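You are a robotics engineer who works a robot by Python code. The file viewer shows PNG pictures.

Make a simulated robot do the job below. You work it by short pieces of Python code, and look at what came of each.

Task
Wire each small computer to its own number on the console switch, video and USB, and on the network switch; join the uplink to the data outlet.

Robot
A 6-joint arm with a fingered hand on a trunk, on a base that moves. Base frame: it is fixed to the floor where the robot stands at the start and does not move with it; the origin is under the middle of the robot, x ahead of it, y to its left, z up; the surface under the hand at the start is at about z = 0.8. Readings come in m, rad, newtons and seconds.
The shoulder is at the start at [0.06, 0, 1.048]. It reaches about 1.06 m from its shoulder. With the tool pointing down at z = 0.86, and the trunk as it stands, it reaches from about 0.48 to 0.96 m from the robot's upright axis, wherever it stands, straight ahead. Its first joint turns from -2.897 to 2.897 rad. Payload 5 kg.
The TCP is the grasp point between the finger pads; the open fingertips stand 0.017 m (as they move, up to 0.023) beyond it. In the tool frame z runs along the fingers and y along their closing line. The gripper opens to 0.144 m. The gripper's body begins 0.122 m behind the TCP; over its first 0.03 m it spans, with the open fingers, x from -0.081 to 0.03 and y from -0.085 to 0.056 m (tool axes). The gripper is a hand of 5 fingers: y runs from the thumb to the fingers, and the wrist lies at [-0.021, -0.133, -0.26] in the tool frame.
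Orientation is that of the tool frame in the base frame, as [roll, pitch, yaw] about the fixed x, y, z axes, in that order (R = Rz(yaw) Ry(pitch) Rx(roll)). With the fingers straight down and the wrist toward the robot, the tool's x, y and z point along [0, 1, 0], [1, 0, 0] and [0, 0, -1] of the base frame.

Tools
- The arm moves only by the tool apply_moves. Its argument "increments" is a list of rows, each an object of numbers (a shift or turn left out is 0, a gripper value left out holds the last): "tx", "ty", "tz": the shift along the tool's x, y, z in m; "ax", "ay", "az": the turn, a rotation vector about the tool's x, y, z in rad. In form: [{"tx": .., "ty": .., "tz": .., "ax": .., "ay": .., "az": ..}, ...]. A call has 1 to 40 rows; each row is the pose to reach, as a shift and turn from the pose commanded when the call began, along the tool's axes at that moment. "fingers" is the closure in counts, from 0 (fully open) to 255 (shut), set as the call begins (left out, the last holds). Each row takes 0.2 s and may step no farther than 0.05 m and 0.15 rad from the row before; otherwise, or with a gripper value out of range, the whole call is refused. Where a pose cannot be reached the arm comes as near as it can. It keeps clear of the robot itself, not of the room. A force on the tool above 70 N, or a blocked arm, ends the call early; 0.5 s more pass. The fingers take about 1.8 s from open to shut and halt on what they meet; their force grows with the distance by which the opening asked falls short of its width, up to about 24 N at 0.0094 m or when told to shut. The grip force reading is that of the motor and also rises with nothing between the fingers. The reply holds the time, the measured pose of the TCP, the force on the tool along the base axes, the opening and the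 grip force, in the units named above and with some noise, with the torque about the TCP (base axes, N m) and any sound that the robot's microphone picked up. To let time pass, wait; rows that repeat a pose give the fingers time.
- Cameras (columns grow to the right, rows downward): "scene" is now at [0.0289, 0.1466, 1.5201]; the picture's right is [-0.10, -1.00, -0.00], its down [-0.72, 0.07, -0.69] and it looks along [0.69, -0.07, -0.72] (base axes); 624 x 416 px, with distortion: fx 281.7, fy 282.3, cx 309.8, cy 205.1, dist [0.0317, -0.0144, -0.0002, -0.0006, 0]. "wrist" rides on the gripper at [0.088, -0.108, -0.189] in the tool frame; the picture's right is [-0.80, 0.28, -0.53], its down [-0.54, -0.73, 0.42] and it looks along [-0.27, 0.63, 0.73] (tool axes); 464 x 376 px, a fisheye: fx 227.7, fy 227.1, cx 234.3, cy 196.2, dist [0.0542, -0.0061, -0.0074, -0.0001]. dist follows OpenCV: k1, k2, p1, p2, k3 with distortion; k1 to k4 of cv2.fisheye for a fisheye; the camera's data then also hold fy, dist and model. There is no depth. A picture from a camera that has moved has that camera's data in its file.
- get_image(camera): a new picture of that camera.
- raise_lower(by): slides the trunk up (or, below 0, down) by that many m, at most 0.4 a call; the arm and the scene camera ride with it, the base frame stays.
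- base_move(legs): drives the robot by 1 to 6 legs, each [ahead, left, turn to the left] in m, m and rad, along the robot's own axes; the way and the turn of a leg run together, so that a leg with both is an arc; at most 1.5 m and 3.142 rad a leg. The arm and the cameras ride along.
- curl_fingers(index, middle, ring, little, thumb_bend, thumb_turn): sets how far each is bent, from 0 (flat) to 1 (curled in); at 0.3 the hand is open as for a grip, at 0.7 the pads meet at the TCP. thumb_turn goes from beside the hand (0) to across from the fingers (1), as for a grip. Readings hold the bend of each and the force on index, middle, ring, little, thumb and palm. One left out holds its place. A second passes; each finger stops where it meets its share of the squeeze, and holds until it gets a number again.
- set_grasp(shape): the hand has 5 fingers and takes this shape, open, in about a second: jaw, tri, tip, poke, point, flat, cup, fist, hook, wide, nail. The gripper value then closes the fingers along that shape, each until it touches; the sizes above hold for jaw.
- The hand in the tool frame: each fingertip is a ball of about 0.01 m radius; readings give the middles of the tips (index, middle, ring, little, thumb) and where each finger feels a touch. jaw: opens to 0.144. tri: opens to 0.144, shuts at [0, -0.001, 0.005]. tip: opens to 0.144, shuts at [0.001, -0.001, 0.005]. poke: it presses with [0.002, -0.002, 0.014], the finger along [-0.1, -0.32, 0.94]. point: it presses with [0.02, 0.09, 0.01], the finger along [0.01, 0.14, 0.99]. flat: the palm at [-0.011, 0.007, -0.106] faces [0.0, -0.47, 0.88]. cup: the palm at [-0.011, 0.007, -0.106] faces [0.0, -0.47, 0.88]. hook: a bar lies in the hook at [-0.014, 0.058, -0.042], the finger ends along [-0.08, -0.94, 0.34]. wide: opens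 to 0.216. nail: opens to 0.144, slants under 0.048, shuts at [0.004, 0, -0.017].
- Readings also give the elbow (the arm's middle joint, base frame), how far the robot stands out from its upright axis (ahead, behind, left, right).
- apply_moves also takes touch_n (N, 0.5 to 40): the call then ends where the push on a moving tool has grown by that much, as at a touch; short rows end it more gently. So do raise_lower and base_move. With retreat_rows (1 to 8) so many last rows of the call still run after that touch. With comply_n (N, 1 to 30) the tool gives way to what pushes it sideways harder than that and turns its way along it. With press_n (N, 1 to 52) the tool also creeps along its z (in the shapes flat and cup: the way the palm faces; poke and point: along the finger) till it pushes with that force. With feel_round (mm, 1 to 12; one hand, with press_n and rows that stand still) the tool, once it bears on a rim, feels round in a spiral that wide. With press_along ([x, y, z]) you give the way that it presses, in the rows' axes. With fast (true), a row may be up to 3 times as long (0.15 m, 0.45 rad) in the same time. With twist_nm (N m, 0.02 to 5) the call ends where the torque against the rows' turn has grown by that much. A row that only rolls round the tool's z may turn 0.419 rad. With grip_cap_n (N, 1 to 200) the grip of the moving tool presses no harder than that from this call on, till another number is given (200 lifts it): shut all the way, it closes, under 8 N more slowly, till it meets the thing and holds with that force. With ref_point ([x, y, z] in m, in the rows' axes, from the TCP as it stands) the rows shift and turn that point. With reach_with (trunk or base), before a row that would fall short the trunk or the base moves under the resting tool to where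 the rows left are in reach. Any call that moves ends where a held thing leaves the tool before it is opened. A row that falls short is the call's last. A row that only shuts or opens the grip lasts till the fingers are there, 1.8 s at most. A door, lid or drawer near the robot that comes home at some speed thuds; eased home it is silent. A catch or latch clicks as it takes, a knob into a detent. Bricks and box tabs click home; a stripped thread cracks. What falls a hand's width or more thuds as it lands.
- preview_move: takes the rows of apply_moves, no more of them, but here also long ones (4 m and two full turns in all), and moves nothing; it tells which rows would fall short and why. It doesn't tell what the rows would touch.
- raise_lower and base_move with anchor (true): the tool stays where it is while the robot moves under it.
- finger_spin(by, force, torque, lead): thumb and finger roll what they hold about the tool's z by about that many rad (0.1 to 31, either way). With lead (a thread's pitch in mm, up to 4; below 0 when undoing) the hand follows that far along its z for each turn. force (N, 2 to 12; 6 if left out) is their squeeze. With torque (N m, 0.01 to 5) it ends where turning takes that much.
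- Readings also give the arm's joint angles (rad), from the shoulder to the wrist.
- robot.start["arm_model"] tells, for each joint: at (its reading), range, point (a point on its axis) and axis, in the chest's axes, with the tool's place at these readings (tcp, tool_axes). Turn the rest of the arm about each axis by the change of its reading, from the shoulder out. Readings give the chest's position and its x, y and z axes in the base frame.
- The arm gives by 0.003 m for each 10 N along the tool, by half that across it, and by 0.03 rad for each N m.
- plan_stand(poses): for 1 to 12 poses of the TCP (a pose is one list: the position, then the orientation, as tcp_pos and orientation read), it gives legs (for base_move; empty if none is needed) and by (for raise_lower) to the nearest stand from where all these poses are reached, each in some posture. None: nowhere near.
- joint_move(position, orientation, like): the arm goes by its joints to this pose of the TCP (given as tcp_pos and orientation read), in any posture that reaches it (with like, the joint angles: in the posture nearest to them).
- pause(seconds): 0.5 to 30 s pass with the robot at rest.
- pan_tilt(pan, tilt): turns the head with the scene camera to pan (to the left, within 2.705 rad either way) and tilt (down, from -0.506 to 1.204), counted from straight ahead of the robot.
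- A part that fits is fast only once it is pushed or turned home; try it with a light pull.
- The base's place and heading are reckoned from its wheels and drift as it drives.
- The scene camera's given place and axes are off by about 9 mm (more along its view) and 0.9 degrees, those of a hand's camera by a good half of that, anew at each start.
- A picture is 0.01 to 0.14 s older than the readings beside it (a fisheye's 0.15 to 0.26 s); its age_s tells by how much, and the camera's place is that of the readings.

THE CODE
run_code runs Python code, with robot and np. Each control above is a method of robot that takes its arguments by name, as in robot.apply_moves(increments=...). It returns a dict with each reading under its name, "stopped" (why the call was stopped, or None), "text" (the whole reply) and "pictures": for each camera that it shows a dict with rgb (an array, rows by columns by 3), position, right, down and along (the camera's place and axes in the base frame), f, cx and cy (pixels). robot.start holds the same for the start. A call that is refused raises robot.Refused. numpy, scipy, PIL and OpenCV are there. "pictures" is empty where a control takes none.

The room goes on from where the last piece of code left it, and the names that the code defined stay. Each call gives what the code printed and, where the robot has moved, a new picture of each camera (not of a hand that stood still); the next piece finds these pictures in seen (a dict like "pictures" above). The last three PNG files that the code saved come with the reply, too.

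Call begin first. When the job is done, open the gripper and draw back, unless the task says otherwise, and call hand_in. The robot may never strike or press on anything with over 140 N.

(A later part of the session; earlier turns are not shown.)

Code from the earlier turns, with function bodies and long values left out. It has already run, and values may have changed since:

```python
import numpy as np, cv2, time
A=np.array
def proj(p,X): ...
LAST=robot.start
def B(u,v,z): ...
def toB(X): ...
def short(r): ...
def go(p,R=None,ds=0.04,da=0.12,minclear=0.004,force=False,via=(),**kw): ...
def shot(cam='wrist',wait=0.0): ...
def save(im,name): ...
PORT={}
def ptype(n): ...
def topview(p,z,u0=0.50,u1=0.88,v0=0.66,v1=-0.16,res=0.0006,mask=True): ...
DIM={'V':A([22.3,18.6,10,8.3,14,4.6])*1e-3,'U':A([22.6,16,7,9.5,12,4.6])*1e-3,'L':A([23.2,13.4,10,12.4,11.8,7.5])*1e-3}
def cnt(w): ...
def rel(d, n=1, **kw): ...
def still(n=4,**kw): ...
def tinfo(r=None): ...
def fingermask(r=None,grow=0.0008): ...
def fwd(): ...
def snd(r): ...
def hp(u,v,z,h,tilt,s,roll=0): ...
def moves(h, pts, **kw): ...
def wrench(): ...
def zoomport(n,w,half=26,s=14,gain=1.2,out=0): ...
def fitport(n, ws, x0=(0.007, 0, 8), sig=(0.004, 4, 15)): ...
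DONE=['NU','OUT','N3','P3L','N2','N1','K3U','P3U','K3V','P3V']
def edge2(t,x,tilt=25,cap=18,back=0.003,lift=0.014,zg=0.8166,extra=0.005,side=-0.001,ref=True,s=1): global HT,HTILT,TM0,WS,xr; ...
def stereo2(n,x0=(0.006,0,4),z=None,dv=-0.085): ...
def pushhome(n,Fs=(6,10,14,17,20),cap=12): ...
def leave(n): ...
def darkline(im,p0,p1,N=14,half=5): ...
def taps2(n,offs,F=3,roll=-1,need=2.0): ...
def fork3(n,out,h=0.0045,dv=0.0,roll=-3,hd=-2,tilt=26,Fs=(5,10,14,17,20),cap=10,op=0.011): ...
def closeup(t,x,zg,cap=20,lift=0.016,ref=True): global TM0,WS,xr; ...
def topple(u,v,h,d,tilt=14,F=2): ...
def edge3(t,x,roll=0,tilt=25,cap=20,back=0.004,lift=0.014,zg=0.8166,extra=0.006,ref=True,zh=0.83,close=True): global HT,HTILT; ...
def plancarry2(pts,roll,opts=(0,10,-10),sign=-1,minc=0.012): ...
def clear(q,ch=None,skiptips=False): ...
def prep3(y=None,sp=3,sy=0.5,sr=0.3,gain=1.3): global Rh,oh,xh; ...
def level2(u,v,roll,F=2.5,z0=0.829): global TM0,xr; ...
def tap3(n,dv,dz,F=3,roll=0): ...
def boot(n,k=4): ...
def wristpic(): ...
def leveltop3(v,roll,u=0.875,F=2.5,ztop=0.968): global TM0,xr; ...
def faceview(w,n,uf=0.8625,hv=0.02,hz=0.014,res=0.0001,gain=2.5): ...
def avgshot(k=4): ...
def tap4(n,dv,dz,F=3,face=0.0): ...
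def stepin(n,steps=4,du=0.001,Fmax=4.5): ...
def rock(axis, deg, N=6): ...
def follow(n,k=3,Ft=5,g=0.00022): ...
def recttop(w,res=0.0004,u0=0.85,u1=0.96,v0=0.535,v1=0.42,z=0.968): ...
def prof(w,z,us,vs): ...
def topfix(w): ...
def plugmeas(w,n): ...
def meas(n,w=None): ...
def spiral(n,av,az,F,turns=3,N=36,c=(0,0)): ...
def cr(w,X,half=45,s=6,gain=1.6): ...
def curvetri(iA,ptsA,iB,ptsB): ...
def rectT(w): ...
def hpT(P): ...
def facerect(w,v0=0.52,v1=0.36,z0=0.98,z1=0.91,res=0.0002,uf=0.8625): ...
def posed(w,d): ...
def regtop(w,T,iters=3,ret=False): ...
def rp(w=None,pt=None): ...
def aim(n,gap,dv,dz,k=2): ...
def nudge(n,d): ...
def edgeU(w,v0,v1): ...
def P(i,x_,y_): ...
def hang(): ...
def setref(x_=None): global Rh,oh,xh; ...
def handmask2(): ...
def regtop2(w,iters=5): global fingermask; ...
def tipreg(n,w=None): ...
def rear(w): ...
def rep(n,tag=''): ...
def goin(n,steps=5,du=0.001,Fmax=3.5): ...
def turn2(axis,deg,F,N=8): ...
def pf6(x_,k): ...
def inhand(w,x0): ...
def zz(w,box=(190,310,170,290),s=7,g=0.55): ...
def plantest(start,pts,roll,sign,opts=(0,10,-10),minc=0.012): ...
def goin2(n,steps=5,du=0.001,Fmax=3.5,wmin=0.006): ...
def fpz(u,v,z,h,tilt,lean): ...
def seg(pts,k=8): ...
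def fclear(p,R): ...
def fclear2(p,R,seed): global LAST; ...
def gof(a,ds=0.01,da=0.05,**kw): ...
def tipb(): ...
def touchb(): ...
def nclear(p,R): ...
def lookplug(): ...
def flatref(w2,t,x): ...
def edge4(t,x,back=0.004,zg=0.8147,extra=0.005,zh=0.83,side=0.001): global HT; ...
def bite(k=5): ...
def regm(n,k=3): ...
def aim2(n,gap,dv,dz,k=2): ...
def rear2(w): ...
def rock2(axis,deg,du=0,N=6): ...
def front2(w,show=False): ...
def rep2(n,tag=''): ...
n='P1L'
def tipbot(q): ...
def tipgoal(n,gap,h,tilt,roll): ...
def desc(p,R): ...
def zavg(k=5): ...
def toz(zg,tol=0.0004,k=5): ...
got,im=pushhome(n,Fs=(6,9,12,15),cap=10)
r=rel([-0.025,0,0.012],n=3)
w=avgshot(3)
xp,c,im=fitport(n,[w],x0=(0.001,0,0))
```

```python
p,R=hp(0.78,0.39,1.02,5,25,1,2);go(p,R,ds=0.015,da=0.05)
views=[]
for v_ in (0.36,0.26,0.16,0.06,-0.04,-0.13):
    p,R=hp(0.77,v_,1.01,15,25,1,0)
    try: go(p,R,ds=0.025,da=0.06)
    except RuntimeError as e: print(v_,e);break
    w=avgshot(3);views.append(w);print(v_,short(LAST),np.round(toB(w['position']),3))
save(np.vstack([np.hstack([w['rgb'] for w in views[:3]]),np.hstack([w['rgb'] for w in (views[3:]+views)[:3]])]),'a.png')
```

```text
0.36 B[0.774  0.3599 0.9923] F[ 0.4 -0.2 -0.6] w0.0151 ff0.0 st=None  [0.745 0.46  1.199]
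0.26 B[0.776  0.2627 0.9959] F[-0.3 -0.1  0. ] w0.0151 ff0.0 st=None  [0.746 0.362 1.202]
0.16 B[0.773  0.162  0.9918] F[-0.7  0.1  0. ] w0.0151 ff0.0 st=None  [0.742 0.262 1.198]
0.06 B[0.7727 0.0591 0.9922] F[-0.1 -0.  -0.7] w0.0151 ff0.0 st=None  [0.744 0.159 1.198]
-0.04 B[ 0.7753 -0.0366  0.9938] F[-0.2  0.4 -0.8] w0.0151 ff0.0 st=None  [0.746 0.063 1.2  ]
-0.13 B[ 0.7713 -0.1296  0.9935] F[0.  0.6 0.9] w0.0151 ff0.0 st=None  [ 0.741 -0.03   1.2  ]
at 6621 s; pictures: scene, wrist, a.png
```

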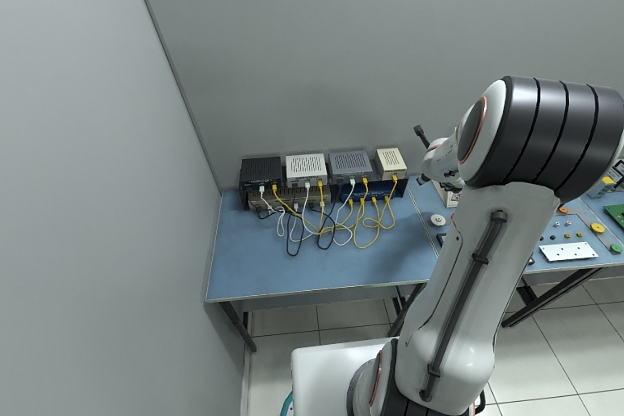

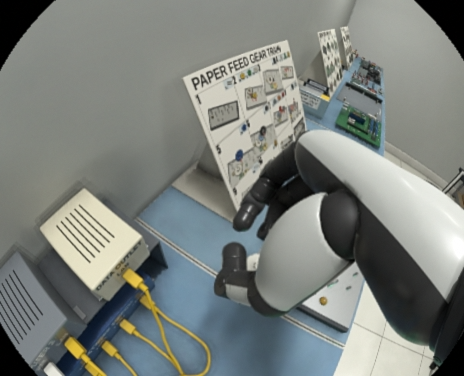

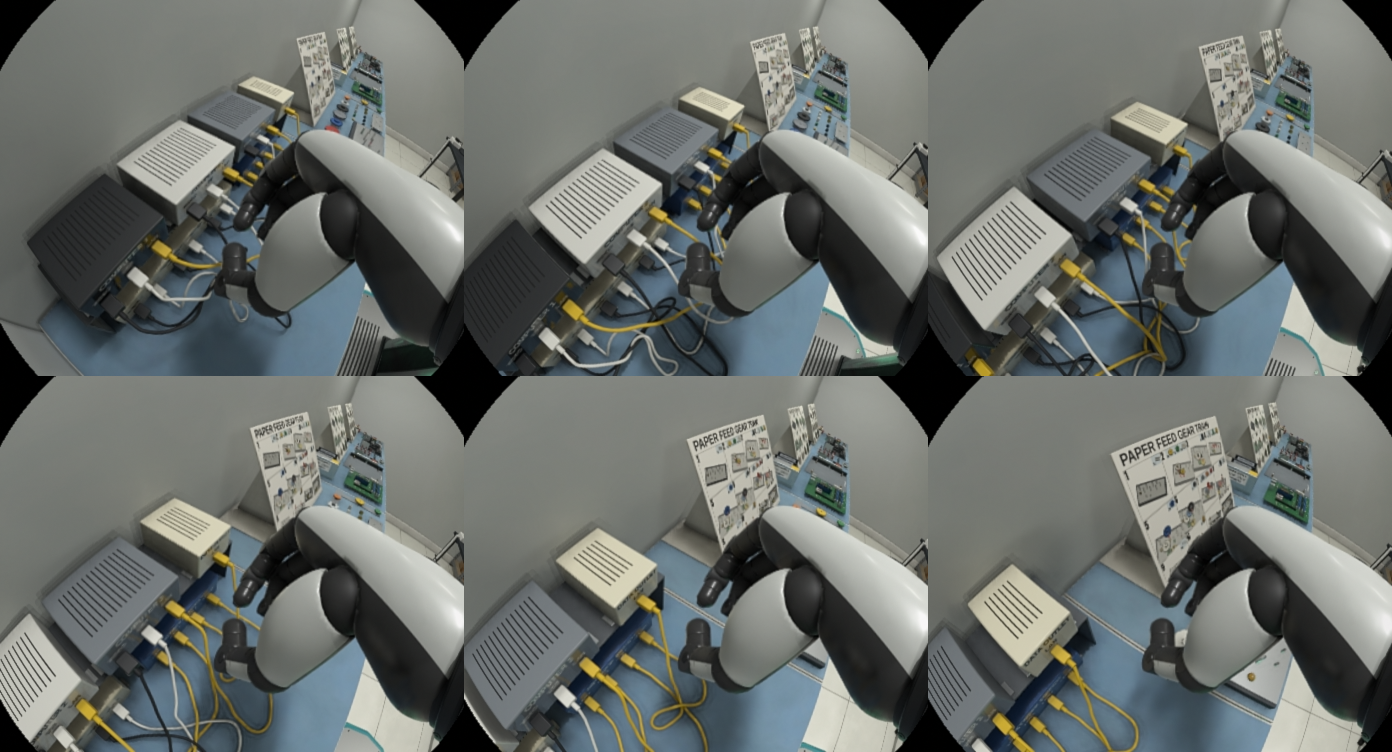

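```python
fm=fingermask();tiles=[]
order=['P1V','P1U','P1L','P2V','P2U','P2L','P3V','P3U','P3L','OUT','K1V','K1U','K2V','K2U','K3V','K3U','N1','N2','N3','NU']
for k in order:
    b=toB(PORT[k]);best=None
    for w in views:
        c=proj(w,A([PORT[k]+B(-0.012,0,0),PORT[k]+B(-0.03,0,0)]));
        if not(15<c[0,0]<450 and 15<c[0,1]<362): continue
        if fm[int(c[0,1]),int(c[0,0])] or fm[int(min(c[1,1],375)),int(c[1,0])]: continue
        dv=abs(toB(w['position'])[1]-b[1]-0.05)
        if best is None or dv<best[0]: best=(dv,w)
    w=best[1];xp,c,im=fitport(k,[w],x0=(0.0005,0,0),sig=(.003,3,3))
    im=cv2.resize(zoomport(k,w,half=22,s=8,gain=1.5),(360,360));cv2.putText(im,'%s %.1f'%(k,xp[0]*1000),(5,25),0,0.8,(255,255,255),2);tiles.append(im)
save(np.vstack([np.hstack(tiles[:5]),np.hstack(tiles[5:10])]),'a.png');save(np.vstack([np.hstack(tiles[10:15]),np.hstack(tiles[15:])]),'b.png')
hs=[shot('scene')['rgb'].astype(float) for i in range(6)];h=np.mean(hs,0)
save(np.clip(cv2.resize(h[140:270,225:425],None,fx=8,fy=8,interpolation=cv2.INTER_CUBIC)*1.2,0,255).astype(np.uint8),'c.png')
```

```text
out 0.7 yaw 0.3 pitch 1.5 [0.3 0.5 2.1] centre [0.8507 0.4819 0.9316]
out 1.7 yaw 1.6 pitch -1.4 [0.3 0.4 2.3] centre [0.8495 0.4369 0.9322]
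out 1.0 yaw 5.0 pitch -1.3 [0.4 0.8 2.1] centre [0.8499 0.391  0.9321]
out 0.4 yaw -1.8 pitch 3.1 [0.3 0.5 1.6] centre [0.851  0.3177 0.931 ]
out 0.7 yaw -1.6 pitch -0.4 [0.3 0.6 1.5] centre [0.8505 0.2725 0.9318]
out 0.8 yaw 1.7 pitch -1.3 [0.5 0.5 2.2] centre [0.8502 0.2266 0.9322]
out 2.1 yaw -1.2 pitch -1.4 [0.5 0.4 2. ] centre [0.8493 0.1527 0.932 ]
out 1.4 yaw -1.9 pitch 0.5 [0.3 0.4 1.6] centre [0.8498 0.1076 0.9316]
out 1.3 yaw -0.0 pitch -0.0 [0.3 0.8 1.8] centre [0.8496 0.0622 0.9316]
out 0.2 yaw -1.2 pitch 0.2 [0.5 0.4 2.2] centre [ 0.8507 -0.0479  0.9316]
out 2.1 yaw -0.8 pitch -0.2 [0.5 0.8 2.5] centre [0.8492 0.4676 0.8197]
out 2.3 yaw -0.0 pitch 1.1 [0.6 0.6 2.8] centre [0.8489 0.4231 0.8194]
out -2.8 yaw 5.2 pitch -1.1 [0.9 1.5 2.8] centre [0.8542 0.3636 0.8198]
out 1.0 yaw -1.4 pitch -0.3 [0.4 0.4 2.3] centre [0.8502 0.3207 0.8196]
out 2.3 yaw -12.0 pitch -2.8 [0.4 0.6 2.7] centre [0.8494 0.2647 0.8202]
out 0.3 yaw -1.1 pitch -0.1 [0.6 0.6 2.8] centre [0.8509 0.2175 0.8196]
out 0.5 yaw -1.6 pitch 0.3 [0.5 0.8 2.8] centre [0.8504 0.1046 0.8196]
out -1.7 yaw -2.0 pitch 0.3 [0.7 0.6 2.9] centre [0.8526 0.0586 0.8194]
out 0.6 yaw 1.0 pitch -0.7 [0.5 0.5 2.4] centre [0.8503 0.012  0.8193]
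out 1.1 yaw -0.4 pitch 0.4 [0.5 0.6 2.8] centre [ 0.8498 -0.0399  0.819 ]
at 6621 s; pictures: a.png, b.png, c.png
```

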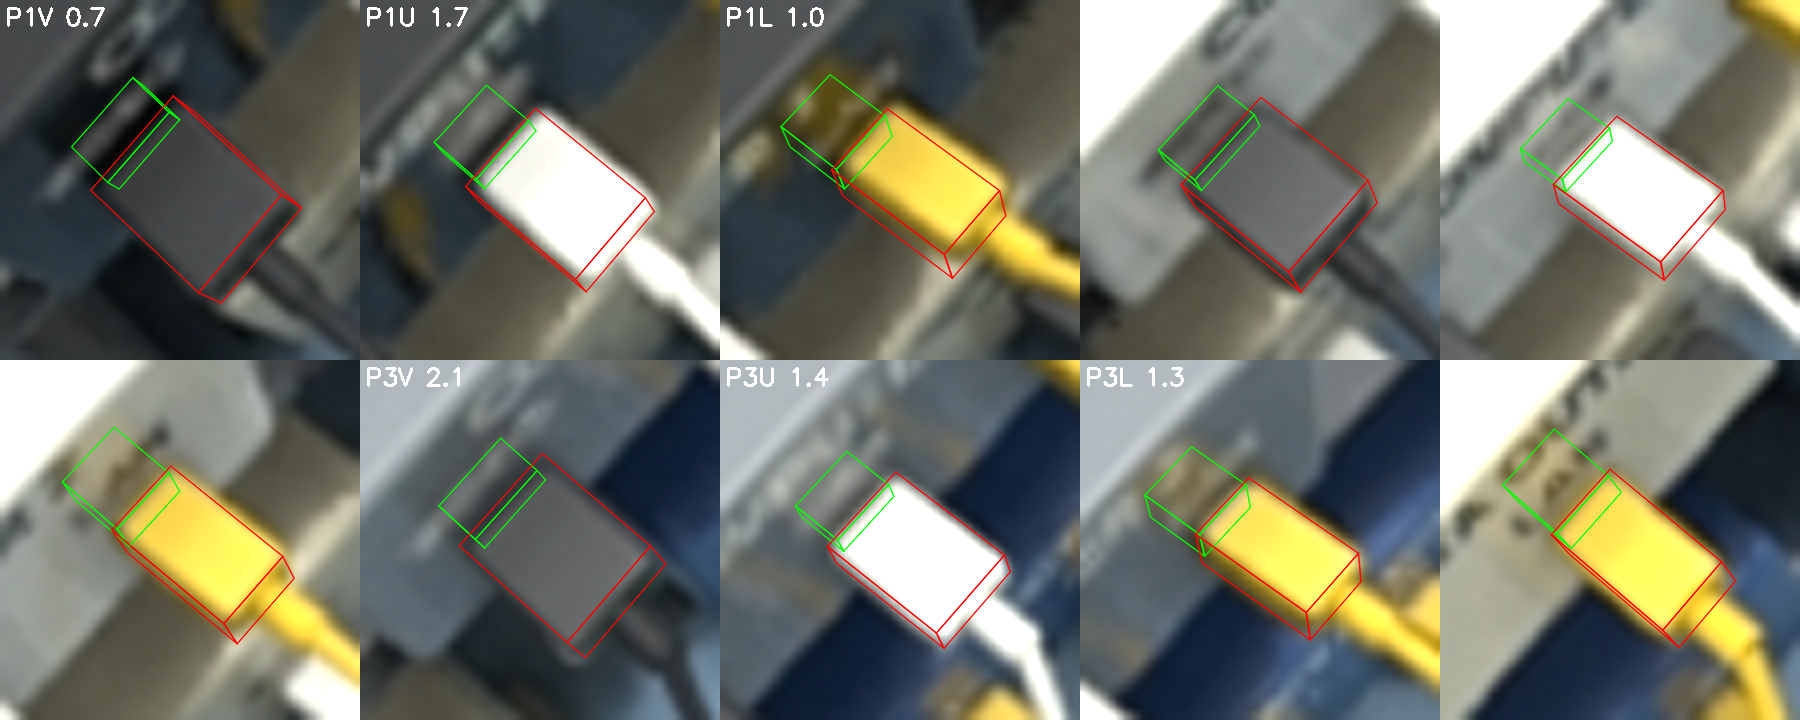

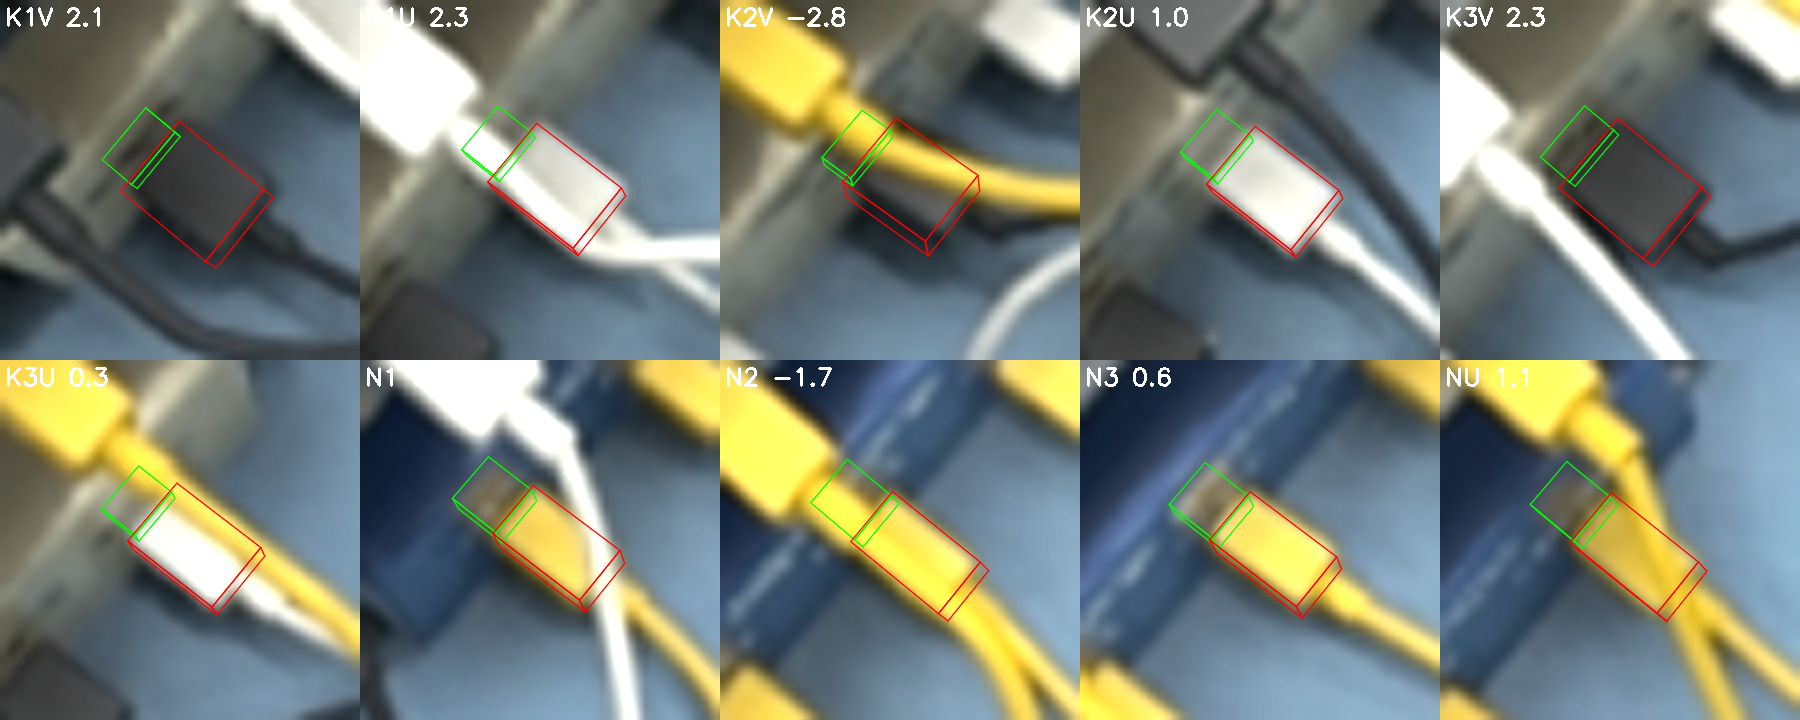

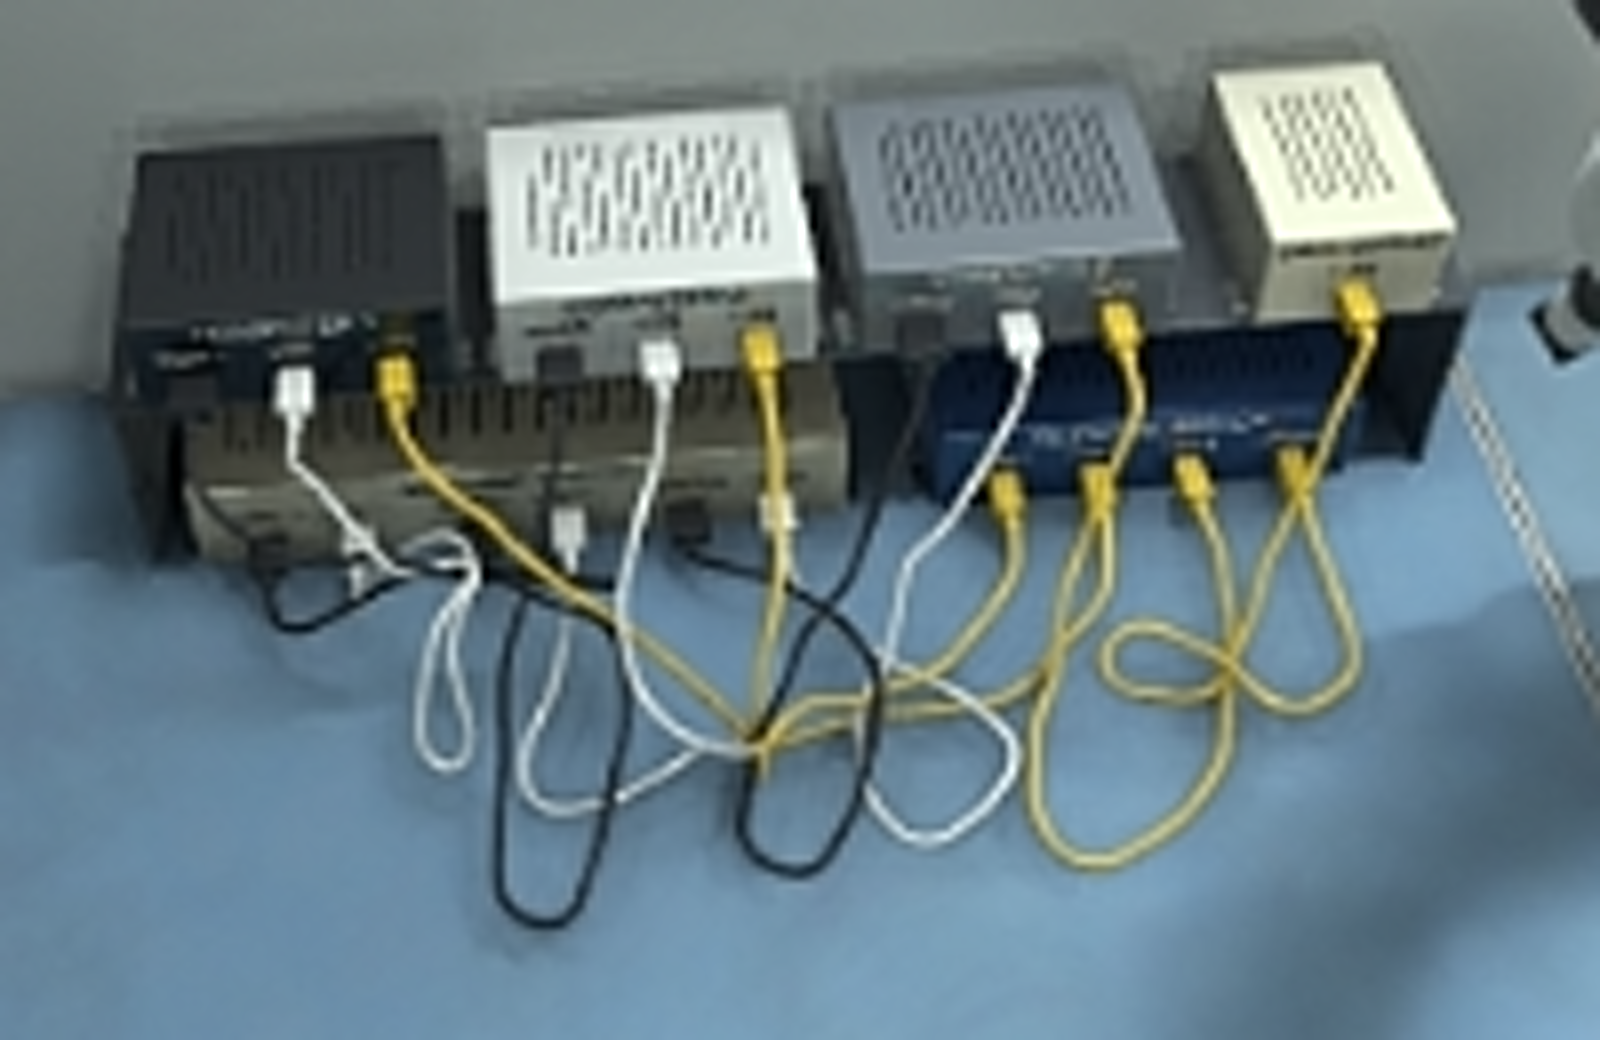

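```python
views2=[]
for v_ in (-0.08,0.0,0.06,0.12,0.18,0.24,0.30,0.36,0.41):
    p,R=hp(0.815,v_,1.005,2,25,1,0)
    try: go(p,R,ds=0.02,da=0.06,minclear=0.015)
    except RuntimeError as e: print(v_,e);continue
    w=avgshot(3);views2.append(w);print(v_,short(LAST),np.round(toB(w['position']),3))
def rectplug(w,k,zoff=0.004,res=0.00012):
    b=toB(PORT[k]);return topview(w,b[2]+DIM[ptype(k)][2]/2,0.8625-0.032,0.8625+0.008,b[1]+0.016,b[1]-0.016,res=res)
def vis(w,k):
    c=proj(w,A([PORT[k]+B(-0.001,0,0),PORT[k]+B(-0.02,0,0)]))
    if not(15<c[0,0]<450 and 15<c[0,1]<362): return False
    return not(fm[int(c[0,1]),int(c[0,0])] or fm[int(min(c[1,1],375)),int(c[1,0])])
for name,ks in (('a.png',order[:10]),('b.png',order[10:])):
    rows=[[],[]]
    for k in ks:
        b=toB(PORT[k]);ws=[w for w in views2 if vis(w,k)]
        for j,off in enumerate((0.05,0.13)):
            w=min(ws,key=lambda w:abs(toB(w['position'])[1]-b[1]-off)) if ws else views2[0]
            im=cv2.resize(np.clip(rectplug(w,k).astype(float)*1.25,0,255).astype(np.uint8),(196,245));cv2.line(im,(0,49),(25,49),(255,0,0),1);cv2.line(im,(171,49),(196,49),(255,0,0),1);cv2.line(im,(0,49+int(DIM[ptype(k)][0]/0.04*245)),(25,49+int(DIM[ptype(k)][0]/0.04*245)),(255,0,0),1);cv2.putText(im,k,(3,238),0,0.6,(255,0,255),2);rows[j].append(im)
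    save(np.vstack([np.hstack(r_) for r_ in rows]),name)
```

```text
-0.08 B[ 0.8182 -0.0811  0.9872] F[-0.9  0.7  0. ] w0.0151 ff0.0 st=None  [0.812 0.023 1.193]
0.0 B[ 0.8212 -0.0007  0.9882] F[-0.2  0.   0.1] w0.0151 ff0.2 st=None  [0.815 0.104 1.194]
0.06 B[0.819  0.06   0.9878] F[-0.7  1.  -0.2] w0.0151 ff0.1 st=None  [0.813 0.166 1.194]
0.12 B[0.818  0.1214 0.9887] F[-0.1 -0.5  0.4] w0.0151 ff0.1 st=None  [0.811 0.225 1.195]
0.18 B[0.8183 0.178  0.9892] F[ 0.3  0.1 -1.2] w0.0151 ff0.1 st=None  [0.813 0.283 1.195]
0.24 B[0.8205 0.2427 0.9892] F[-0.1 -1.1  0.1] w0.0151 ff0.1 st=None  [0.815 0.347 1.194]
0.3 B[0.8208 0.2995 0.9874] F[ 0.8  0.  -0.5] w0.0151 ff0.1 st=None  [0.814 0.404 1.193]
0.36 B[0.817  0.3614 0.9869] F[-0.7 -0.7 -0.4] w0.0151 ff0.0 st=None  [0.811 0.466 1.192]
0.41 B[0.8197 0.4075 0.9888] F[ 0.3  0.6 -0.5] w0.0151 ff0.2 st=None  [0.812 0.512 1.195]
at 6646 s; pictures: scene, wrist, a.png, b.png
```

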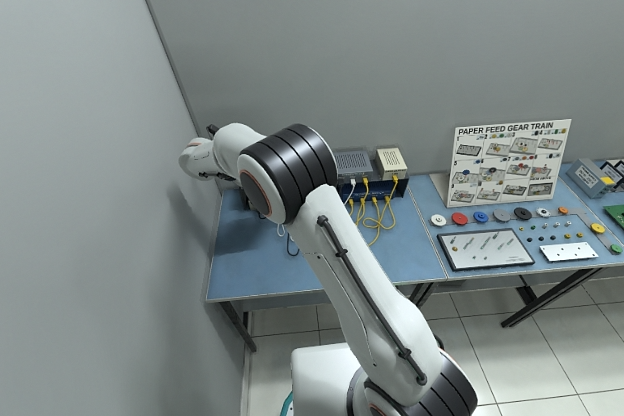

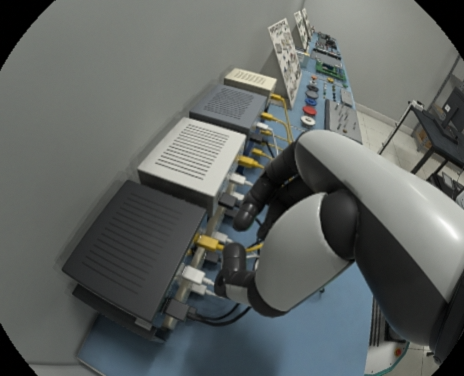

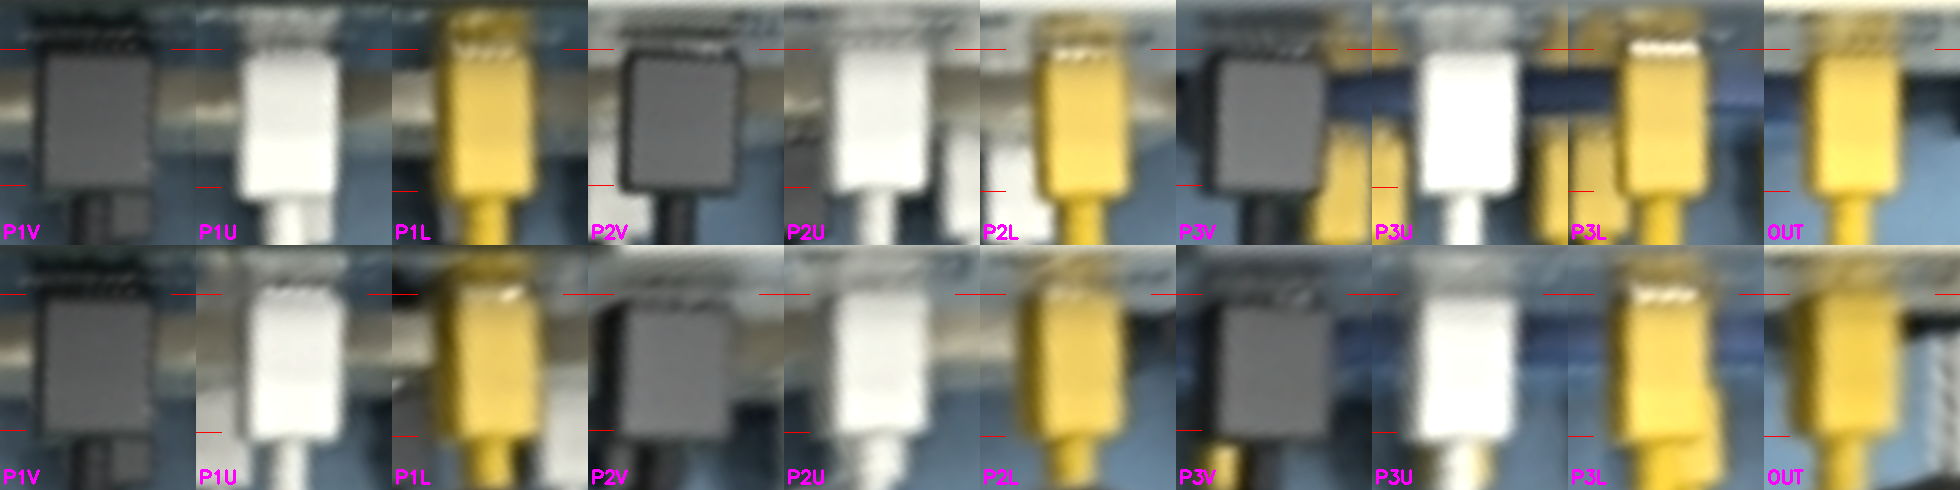

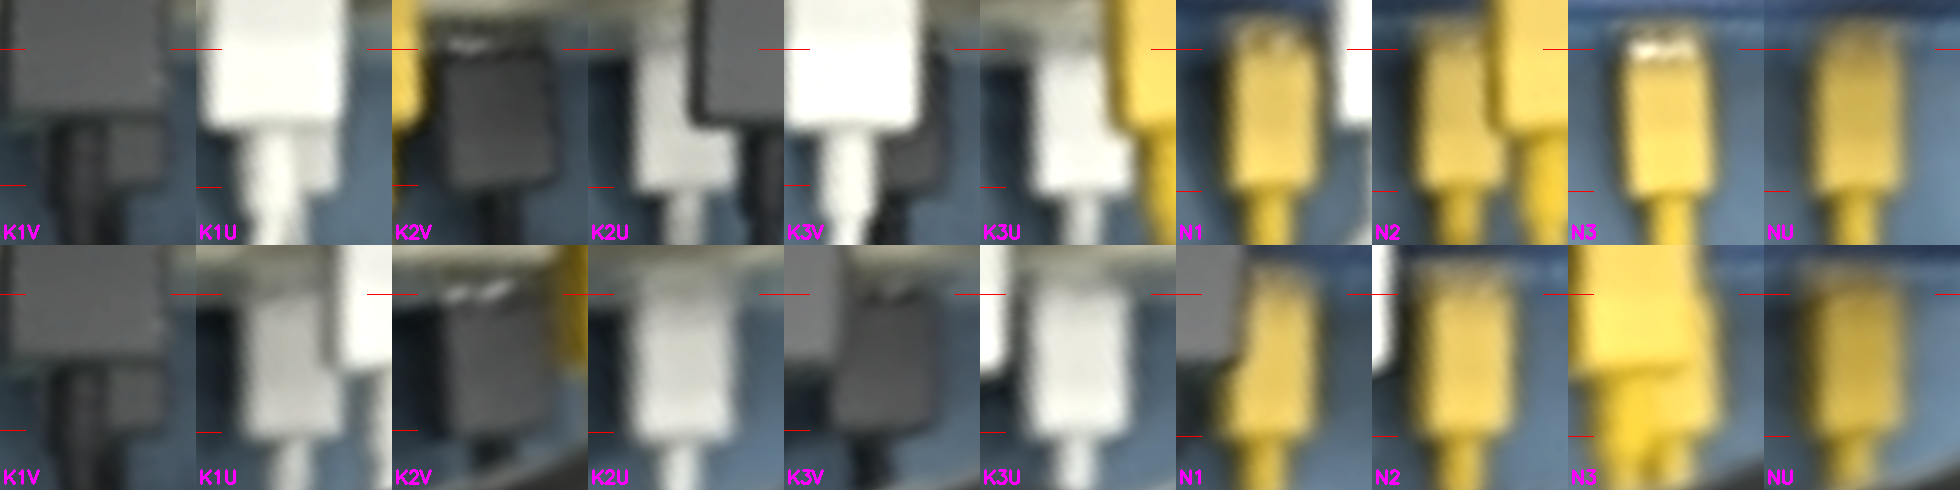

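```python
def strip(w,z,v0,v1):
    im=topview(w,z,0.8625-0.04,0.8625+0.012,v0,v1,res=0.00013).copy()
    for u_ in (0.8625,0.8625-0.0232):
        y=int((0.8745-u_)/0.00013);im[y,::6]=(255,0,0)
    return im
save(np.vstack([strip(w,0.8245,0.13,-0.07) for w in (views2[0],views2[1],views2[2],views[4])]),'a.png')
save(np.vstack([strip(w,0.9367,0.18,-0.07) for w in (views2[0],views2[1],views2[2])]),'b.png')
```

```text
at 6646 s; pictures: a.png, b.png
```

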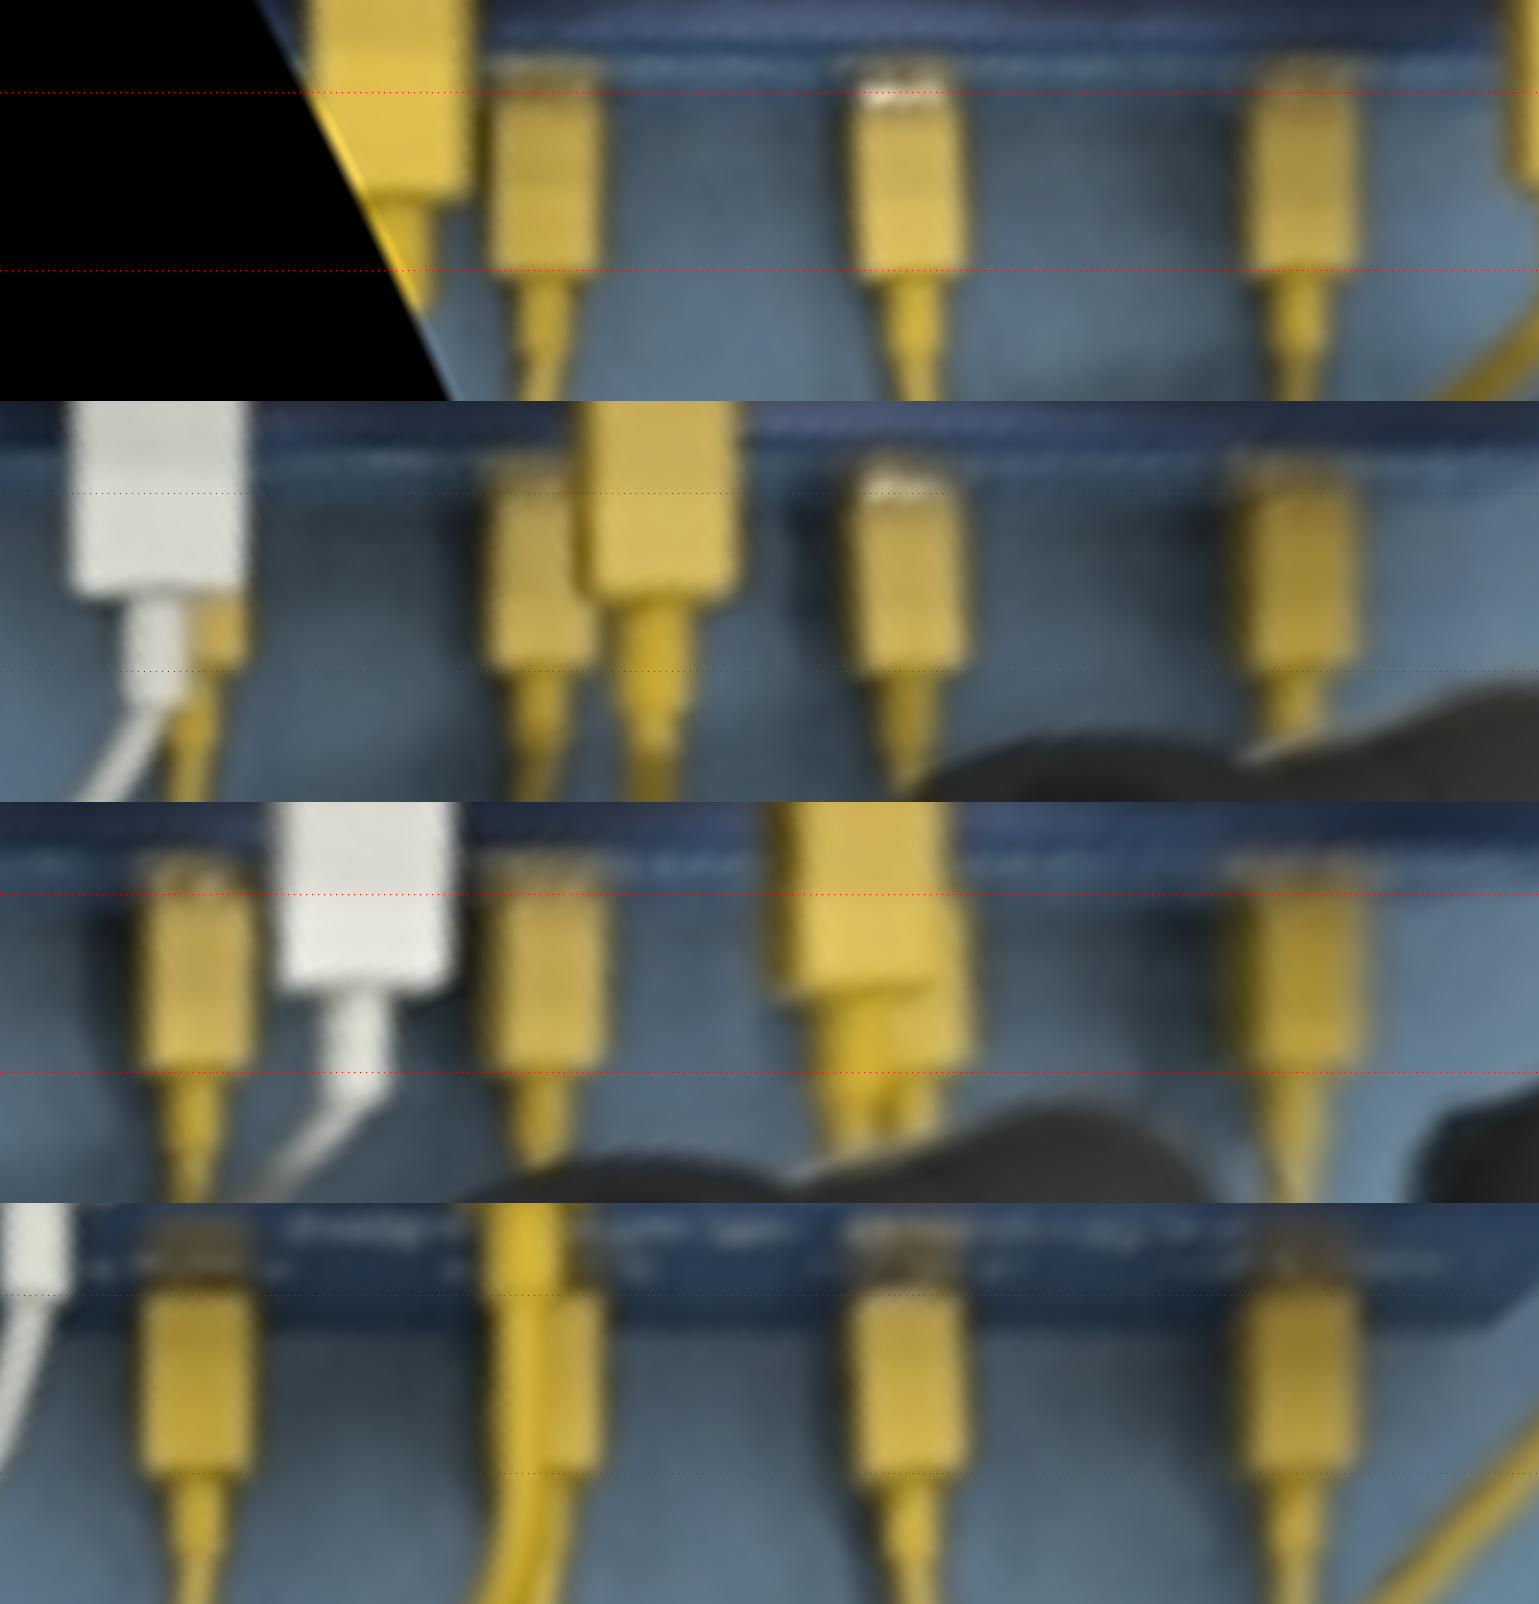

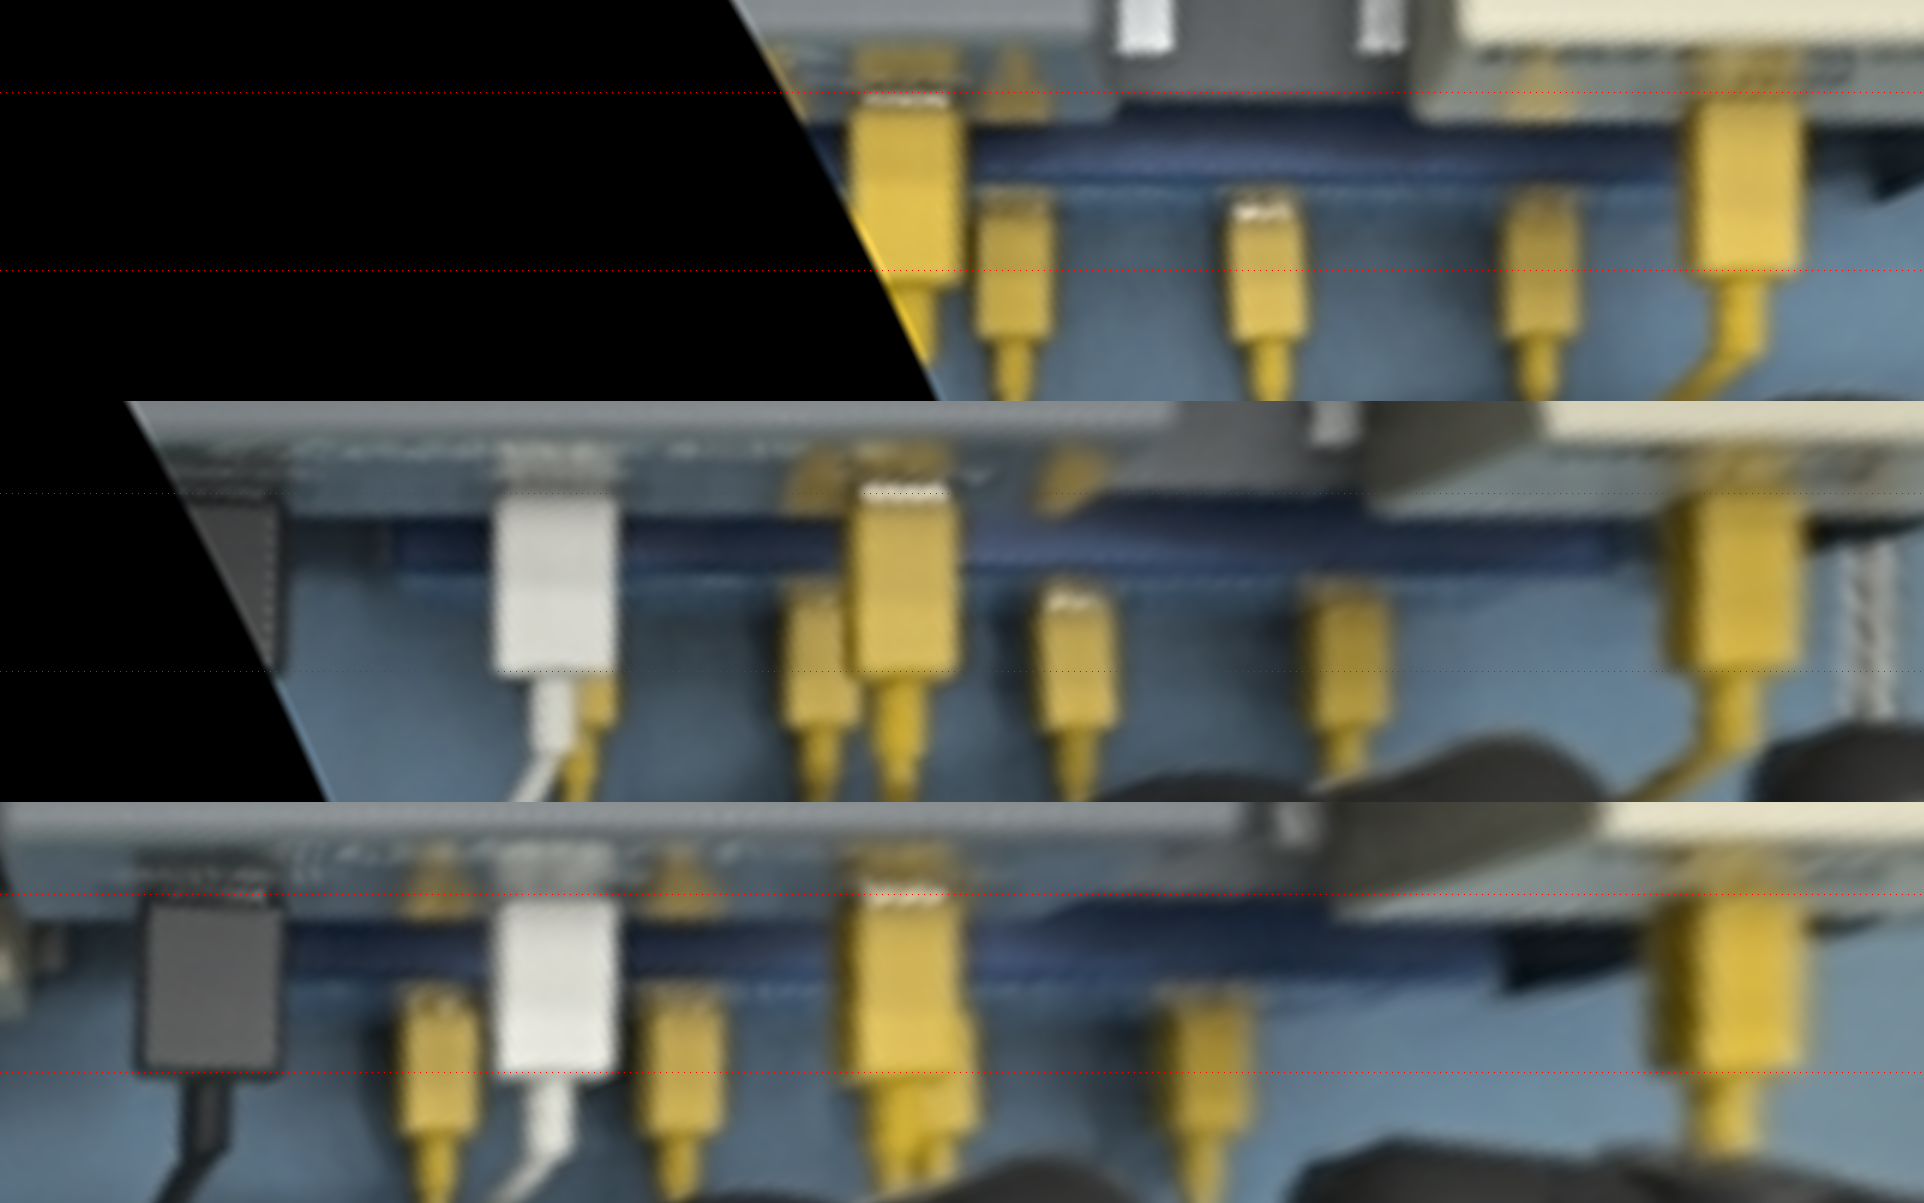

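```python
n='P3L';t='L'
p,R=hp(0.815,0.062,1.005,1,25,1,3);go(p,R,ds=0.03,da=0.05,minclear=0.015)
p,R=hp(0.822,0.062,0.975,1,26,1,6);go(p,R,ds=0.01,da=0.04,minclear=0.004,fingers=cnt(0.011));still(2)
w=avgshot(3);xp,c,im0=fitport(n,[w],x0=(0.001,0,0));wb=w
got,im=fork3(n,0.0010,h=0.0075,dv=0.0,roll=6,hd=1,Fs=(3,));print(got,np.round(boot(n)*1000,1));save(np.hstack([cv2.resize(im0,(318,318)),im]),'a.png')
```

```text
out 1.3 yaw 2.3 pitch -2.7 [0.3 0.7 1.8] centre [0.8496 0.0616 0.9323]
at [1.5 0.9 8. ] B[0.8306 0.0648 0.9229] F[-0.3  0.8 -0.1] w0.0096 ff0.0 st=None 
boot B[0.8325 0.0621 0.9212] F[ 1.4  0.4 -0.7] w0.0000 ff4.1 st=None  ff[3.8, 0.1, 0.0, 0.0, 3.4, 0.0] tipI[0.005, 0.0092, -0.0173] tipT[0.0031, -0.0115, -0.0184] touchI[0.0016, 0.0017, -0.0078] touchT[0.0018, -0.0044, -0.007]
3 ball-rear -11.9 dv -0.3 dz 7.0 [-3.1 -0.   0.1] ff[10.3, 0.1, 0.0, 0.1, 8.2, 0.1] tipI[0.005, 0.0092, -0.0173] tipT[0.0031, -0.0115, -0.0184] touchI[0.0032, 0.0011, -0.0064] touchT[0.0021, -0.0041, -0.0063] []
False [-31.7   1.7  -2.2]
at 6662 s; pictures: scene, wrist, a.png
```

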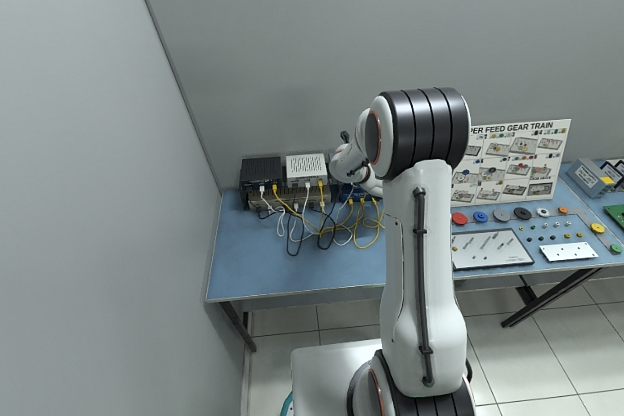

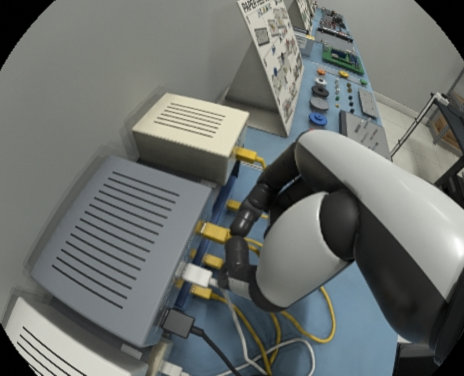

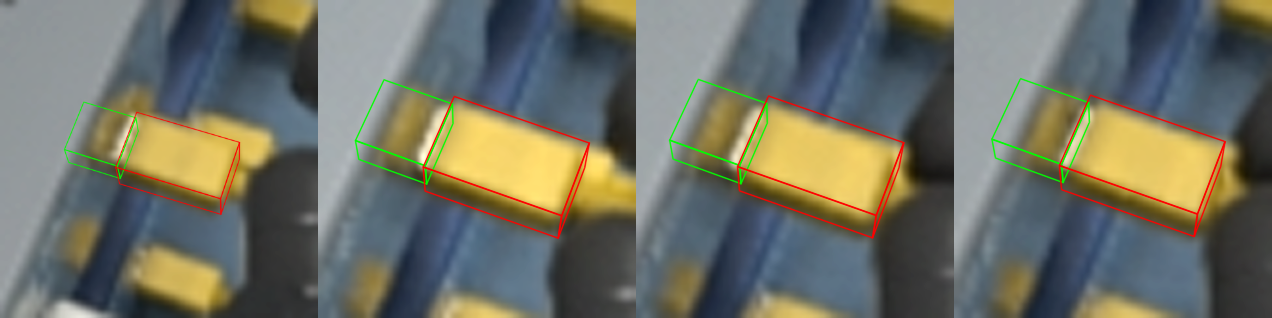

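```python
rel([0,-0.001,0.001],n=2);still(2)
got,im=pushhome(n,Fs=(7,11,15,16),cap=10);print(got,np.round(boot(n,2)*1000,1))
still(5,press_n=1,press_along=fwd());print(short(LAST),snd(LAST));im2=zoomport(n,avgshot(2),s=6)
save(np.hstack([im,im2]),'a.png')
```

```text
7 ball-rear -12.3 dv -2.3 dz 6.3 [-6.7  0.3 -0.6] ff[12.6, 0.0, 0.1, 0.0, 8.2, 0.0] tipI[0.005, 0.0092, -0.0173] tipT[0.0031, -0.0115, -0.0184] touchI[0.0045, 0.0029, -0.0067] touchT[0.002, -0.0039, -0.007] []
11 ball-rear -10.3 dv -1.7 dz 7.4 [-9.5  0.3 -0.4] ff[18.3, 0.1, 0.0, 0.0, 9.2, 0.1] tipI[0.005, 0.0092, -0.0173] tipT[0.0031, -0.0115, -0.0184] touchI[0.0056, 0.0024, -0.0068] touchT[0.0023, -0.0041, -0.0081] []
15 ball-rear -10.1 dv -1.5 dz 7.3 [-14.1   0.2  -0.1] ff[20.5, 0.0, 0.0, 0.0, 8.9, 0.1] tipI[0.005, 0.0092, -0.0173] tipT[0.0031, -0.0115, -0.0184] touchI[0.0054, 0.0037, -0.0073] touchT[0.0026, -0.0032, -0.0072] []
16 ball-rear -10.0 dv -1.8 dz 7.1 [-15.8   0.6   0.2] ff[23.8, 0.0, 0.0, 0.0, 10.4, 0.1] tipI[0.005, 0.0092, -0.0173] tipT[0.0031, -0.0115, -0.0184] touchI[0.0056, 0.0035, -0.0073] touchT[0.0031, -0.0038, -0.0082] []
False [-27.8  -0.4  -1.2]
B[0.832  0.0619 0.922 ] F[-1.2  0.4 -2.3] w0.0000 ff4.4 st=None  []
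at 6674 s; pictures: scene, wrist, a.png
```

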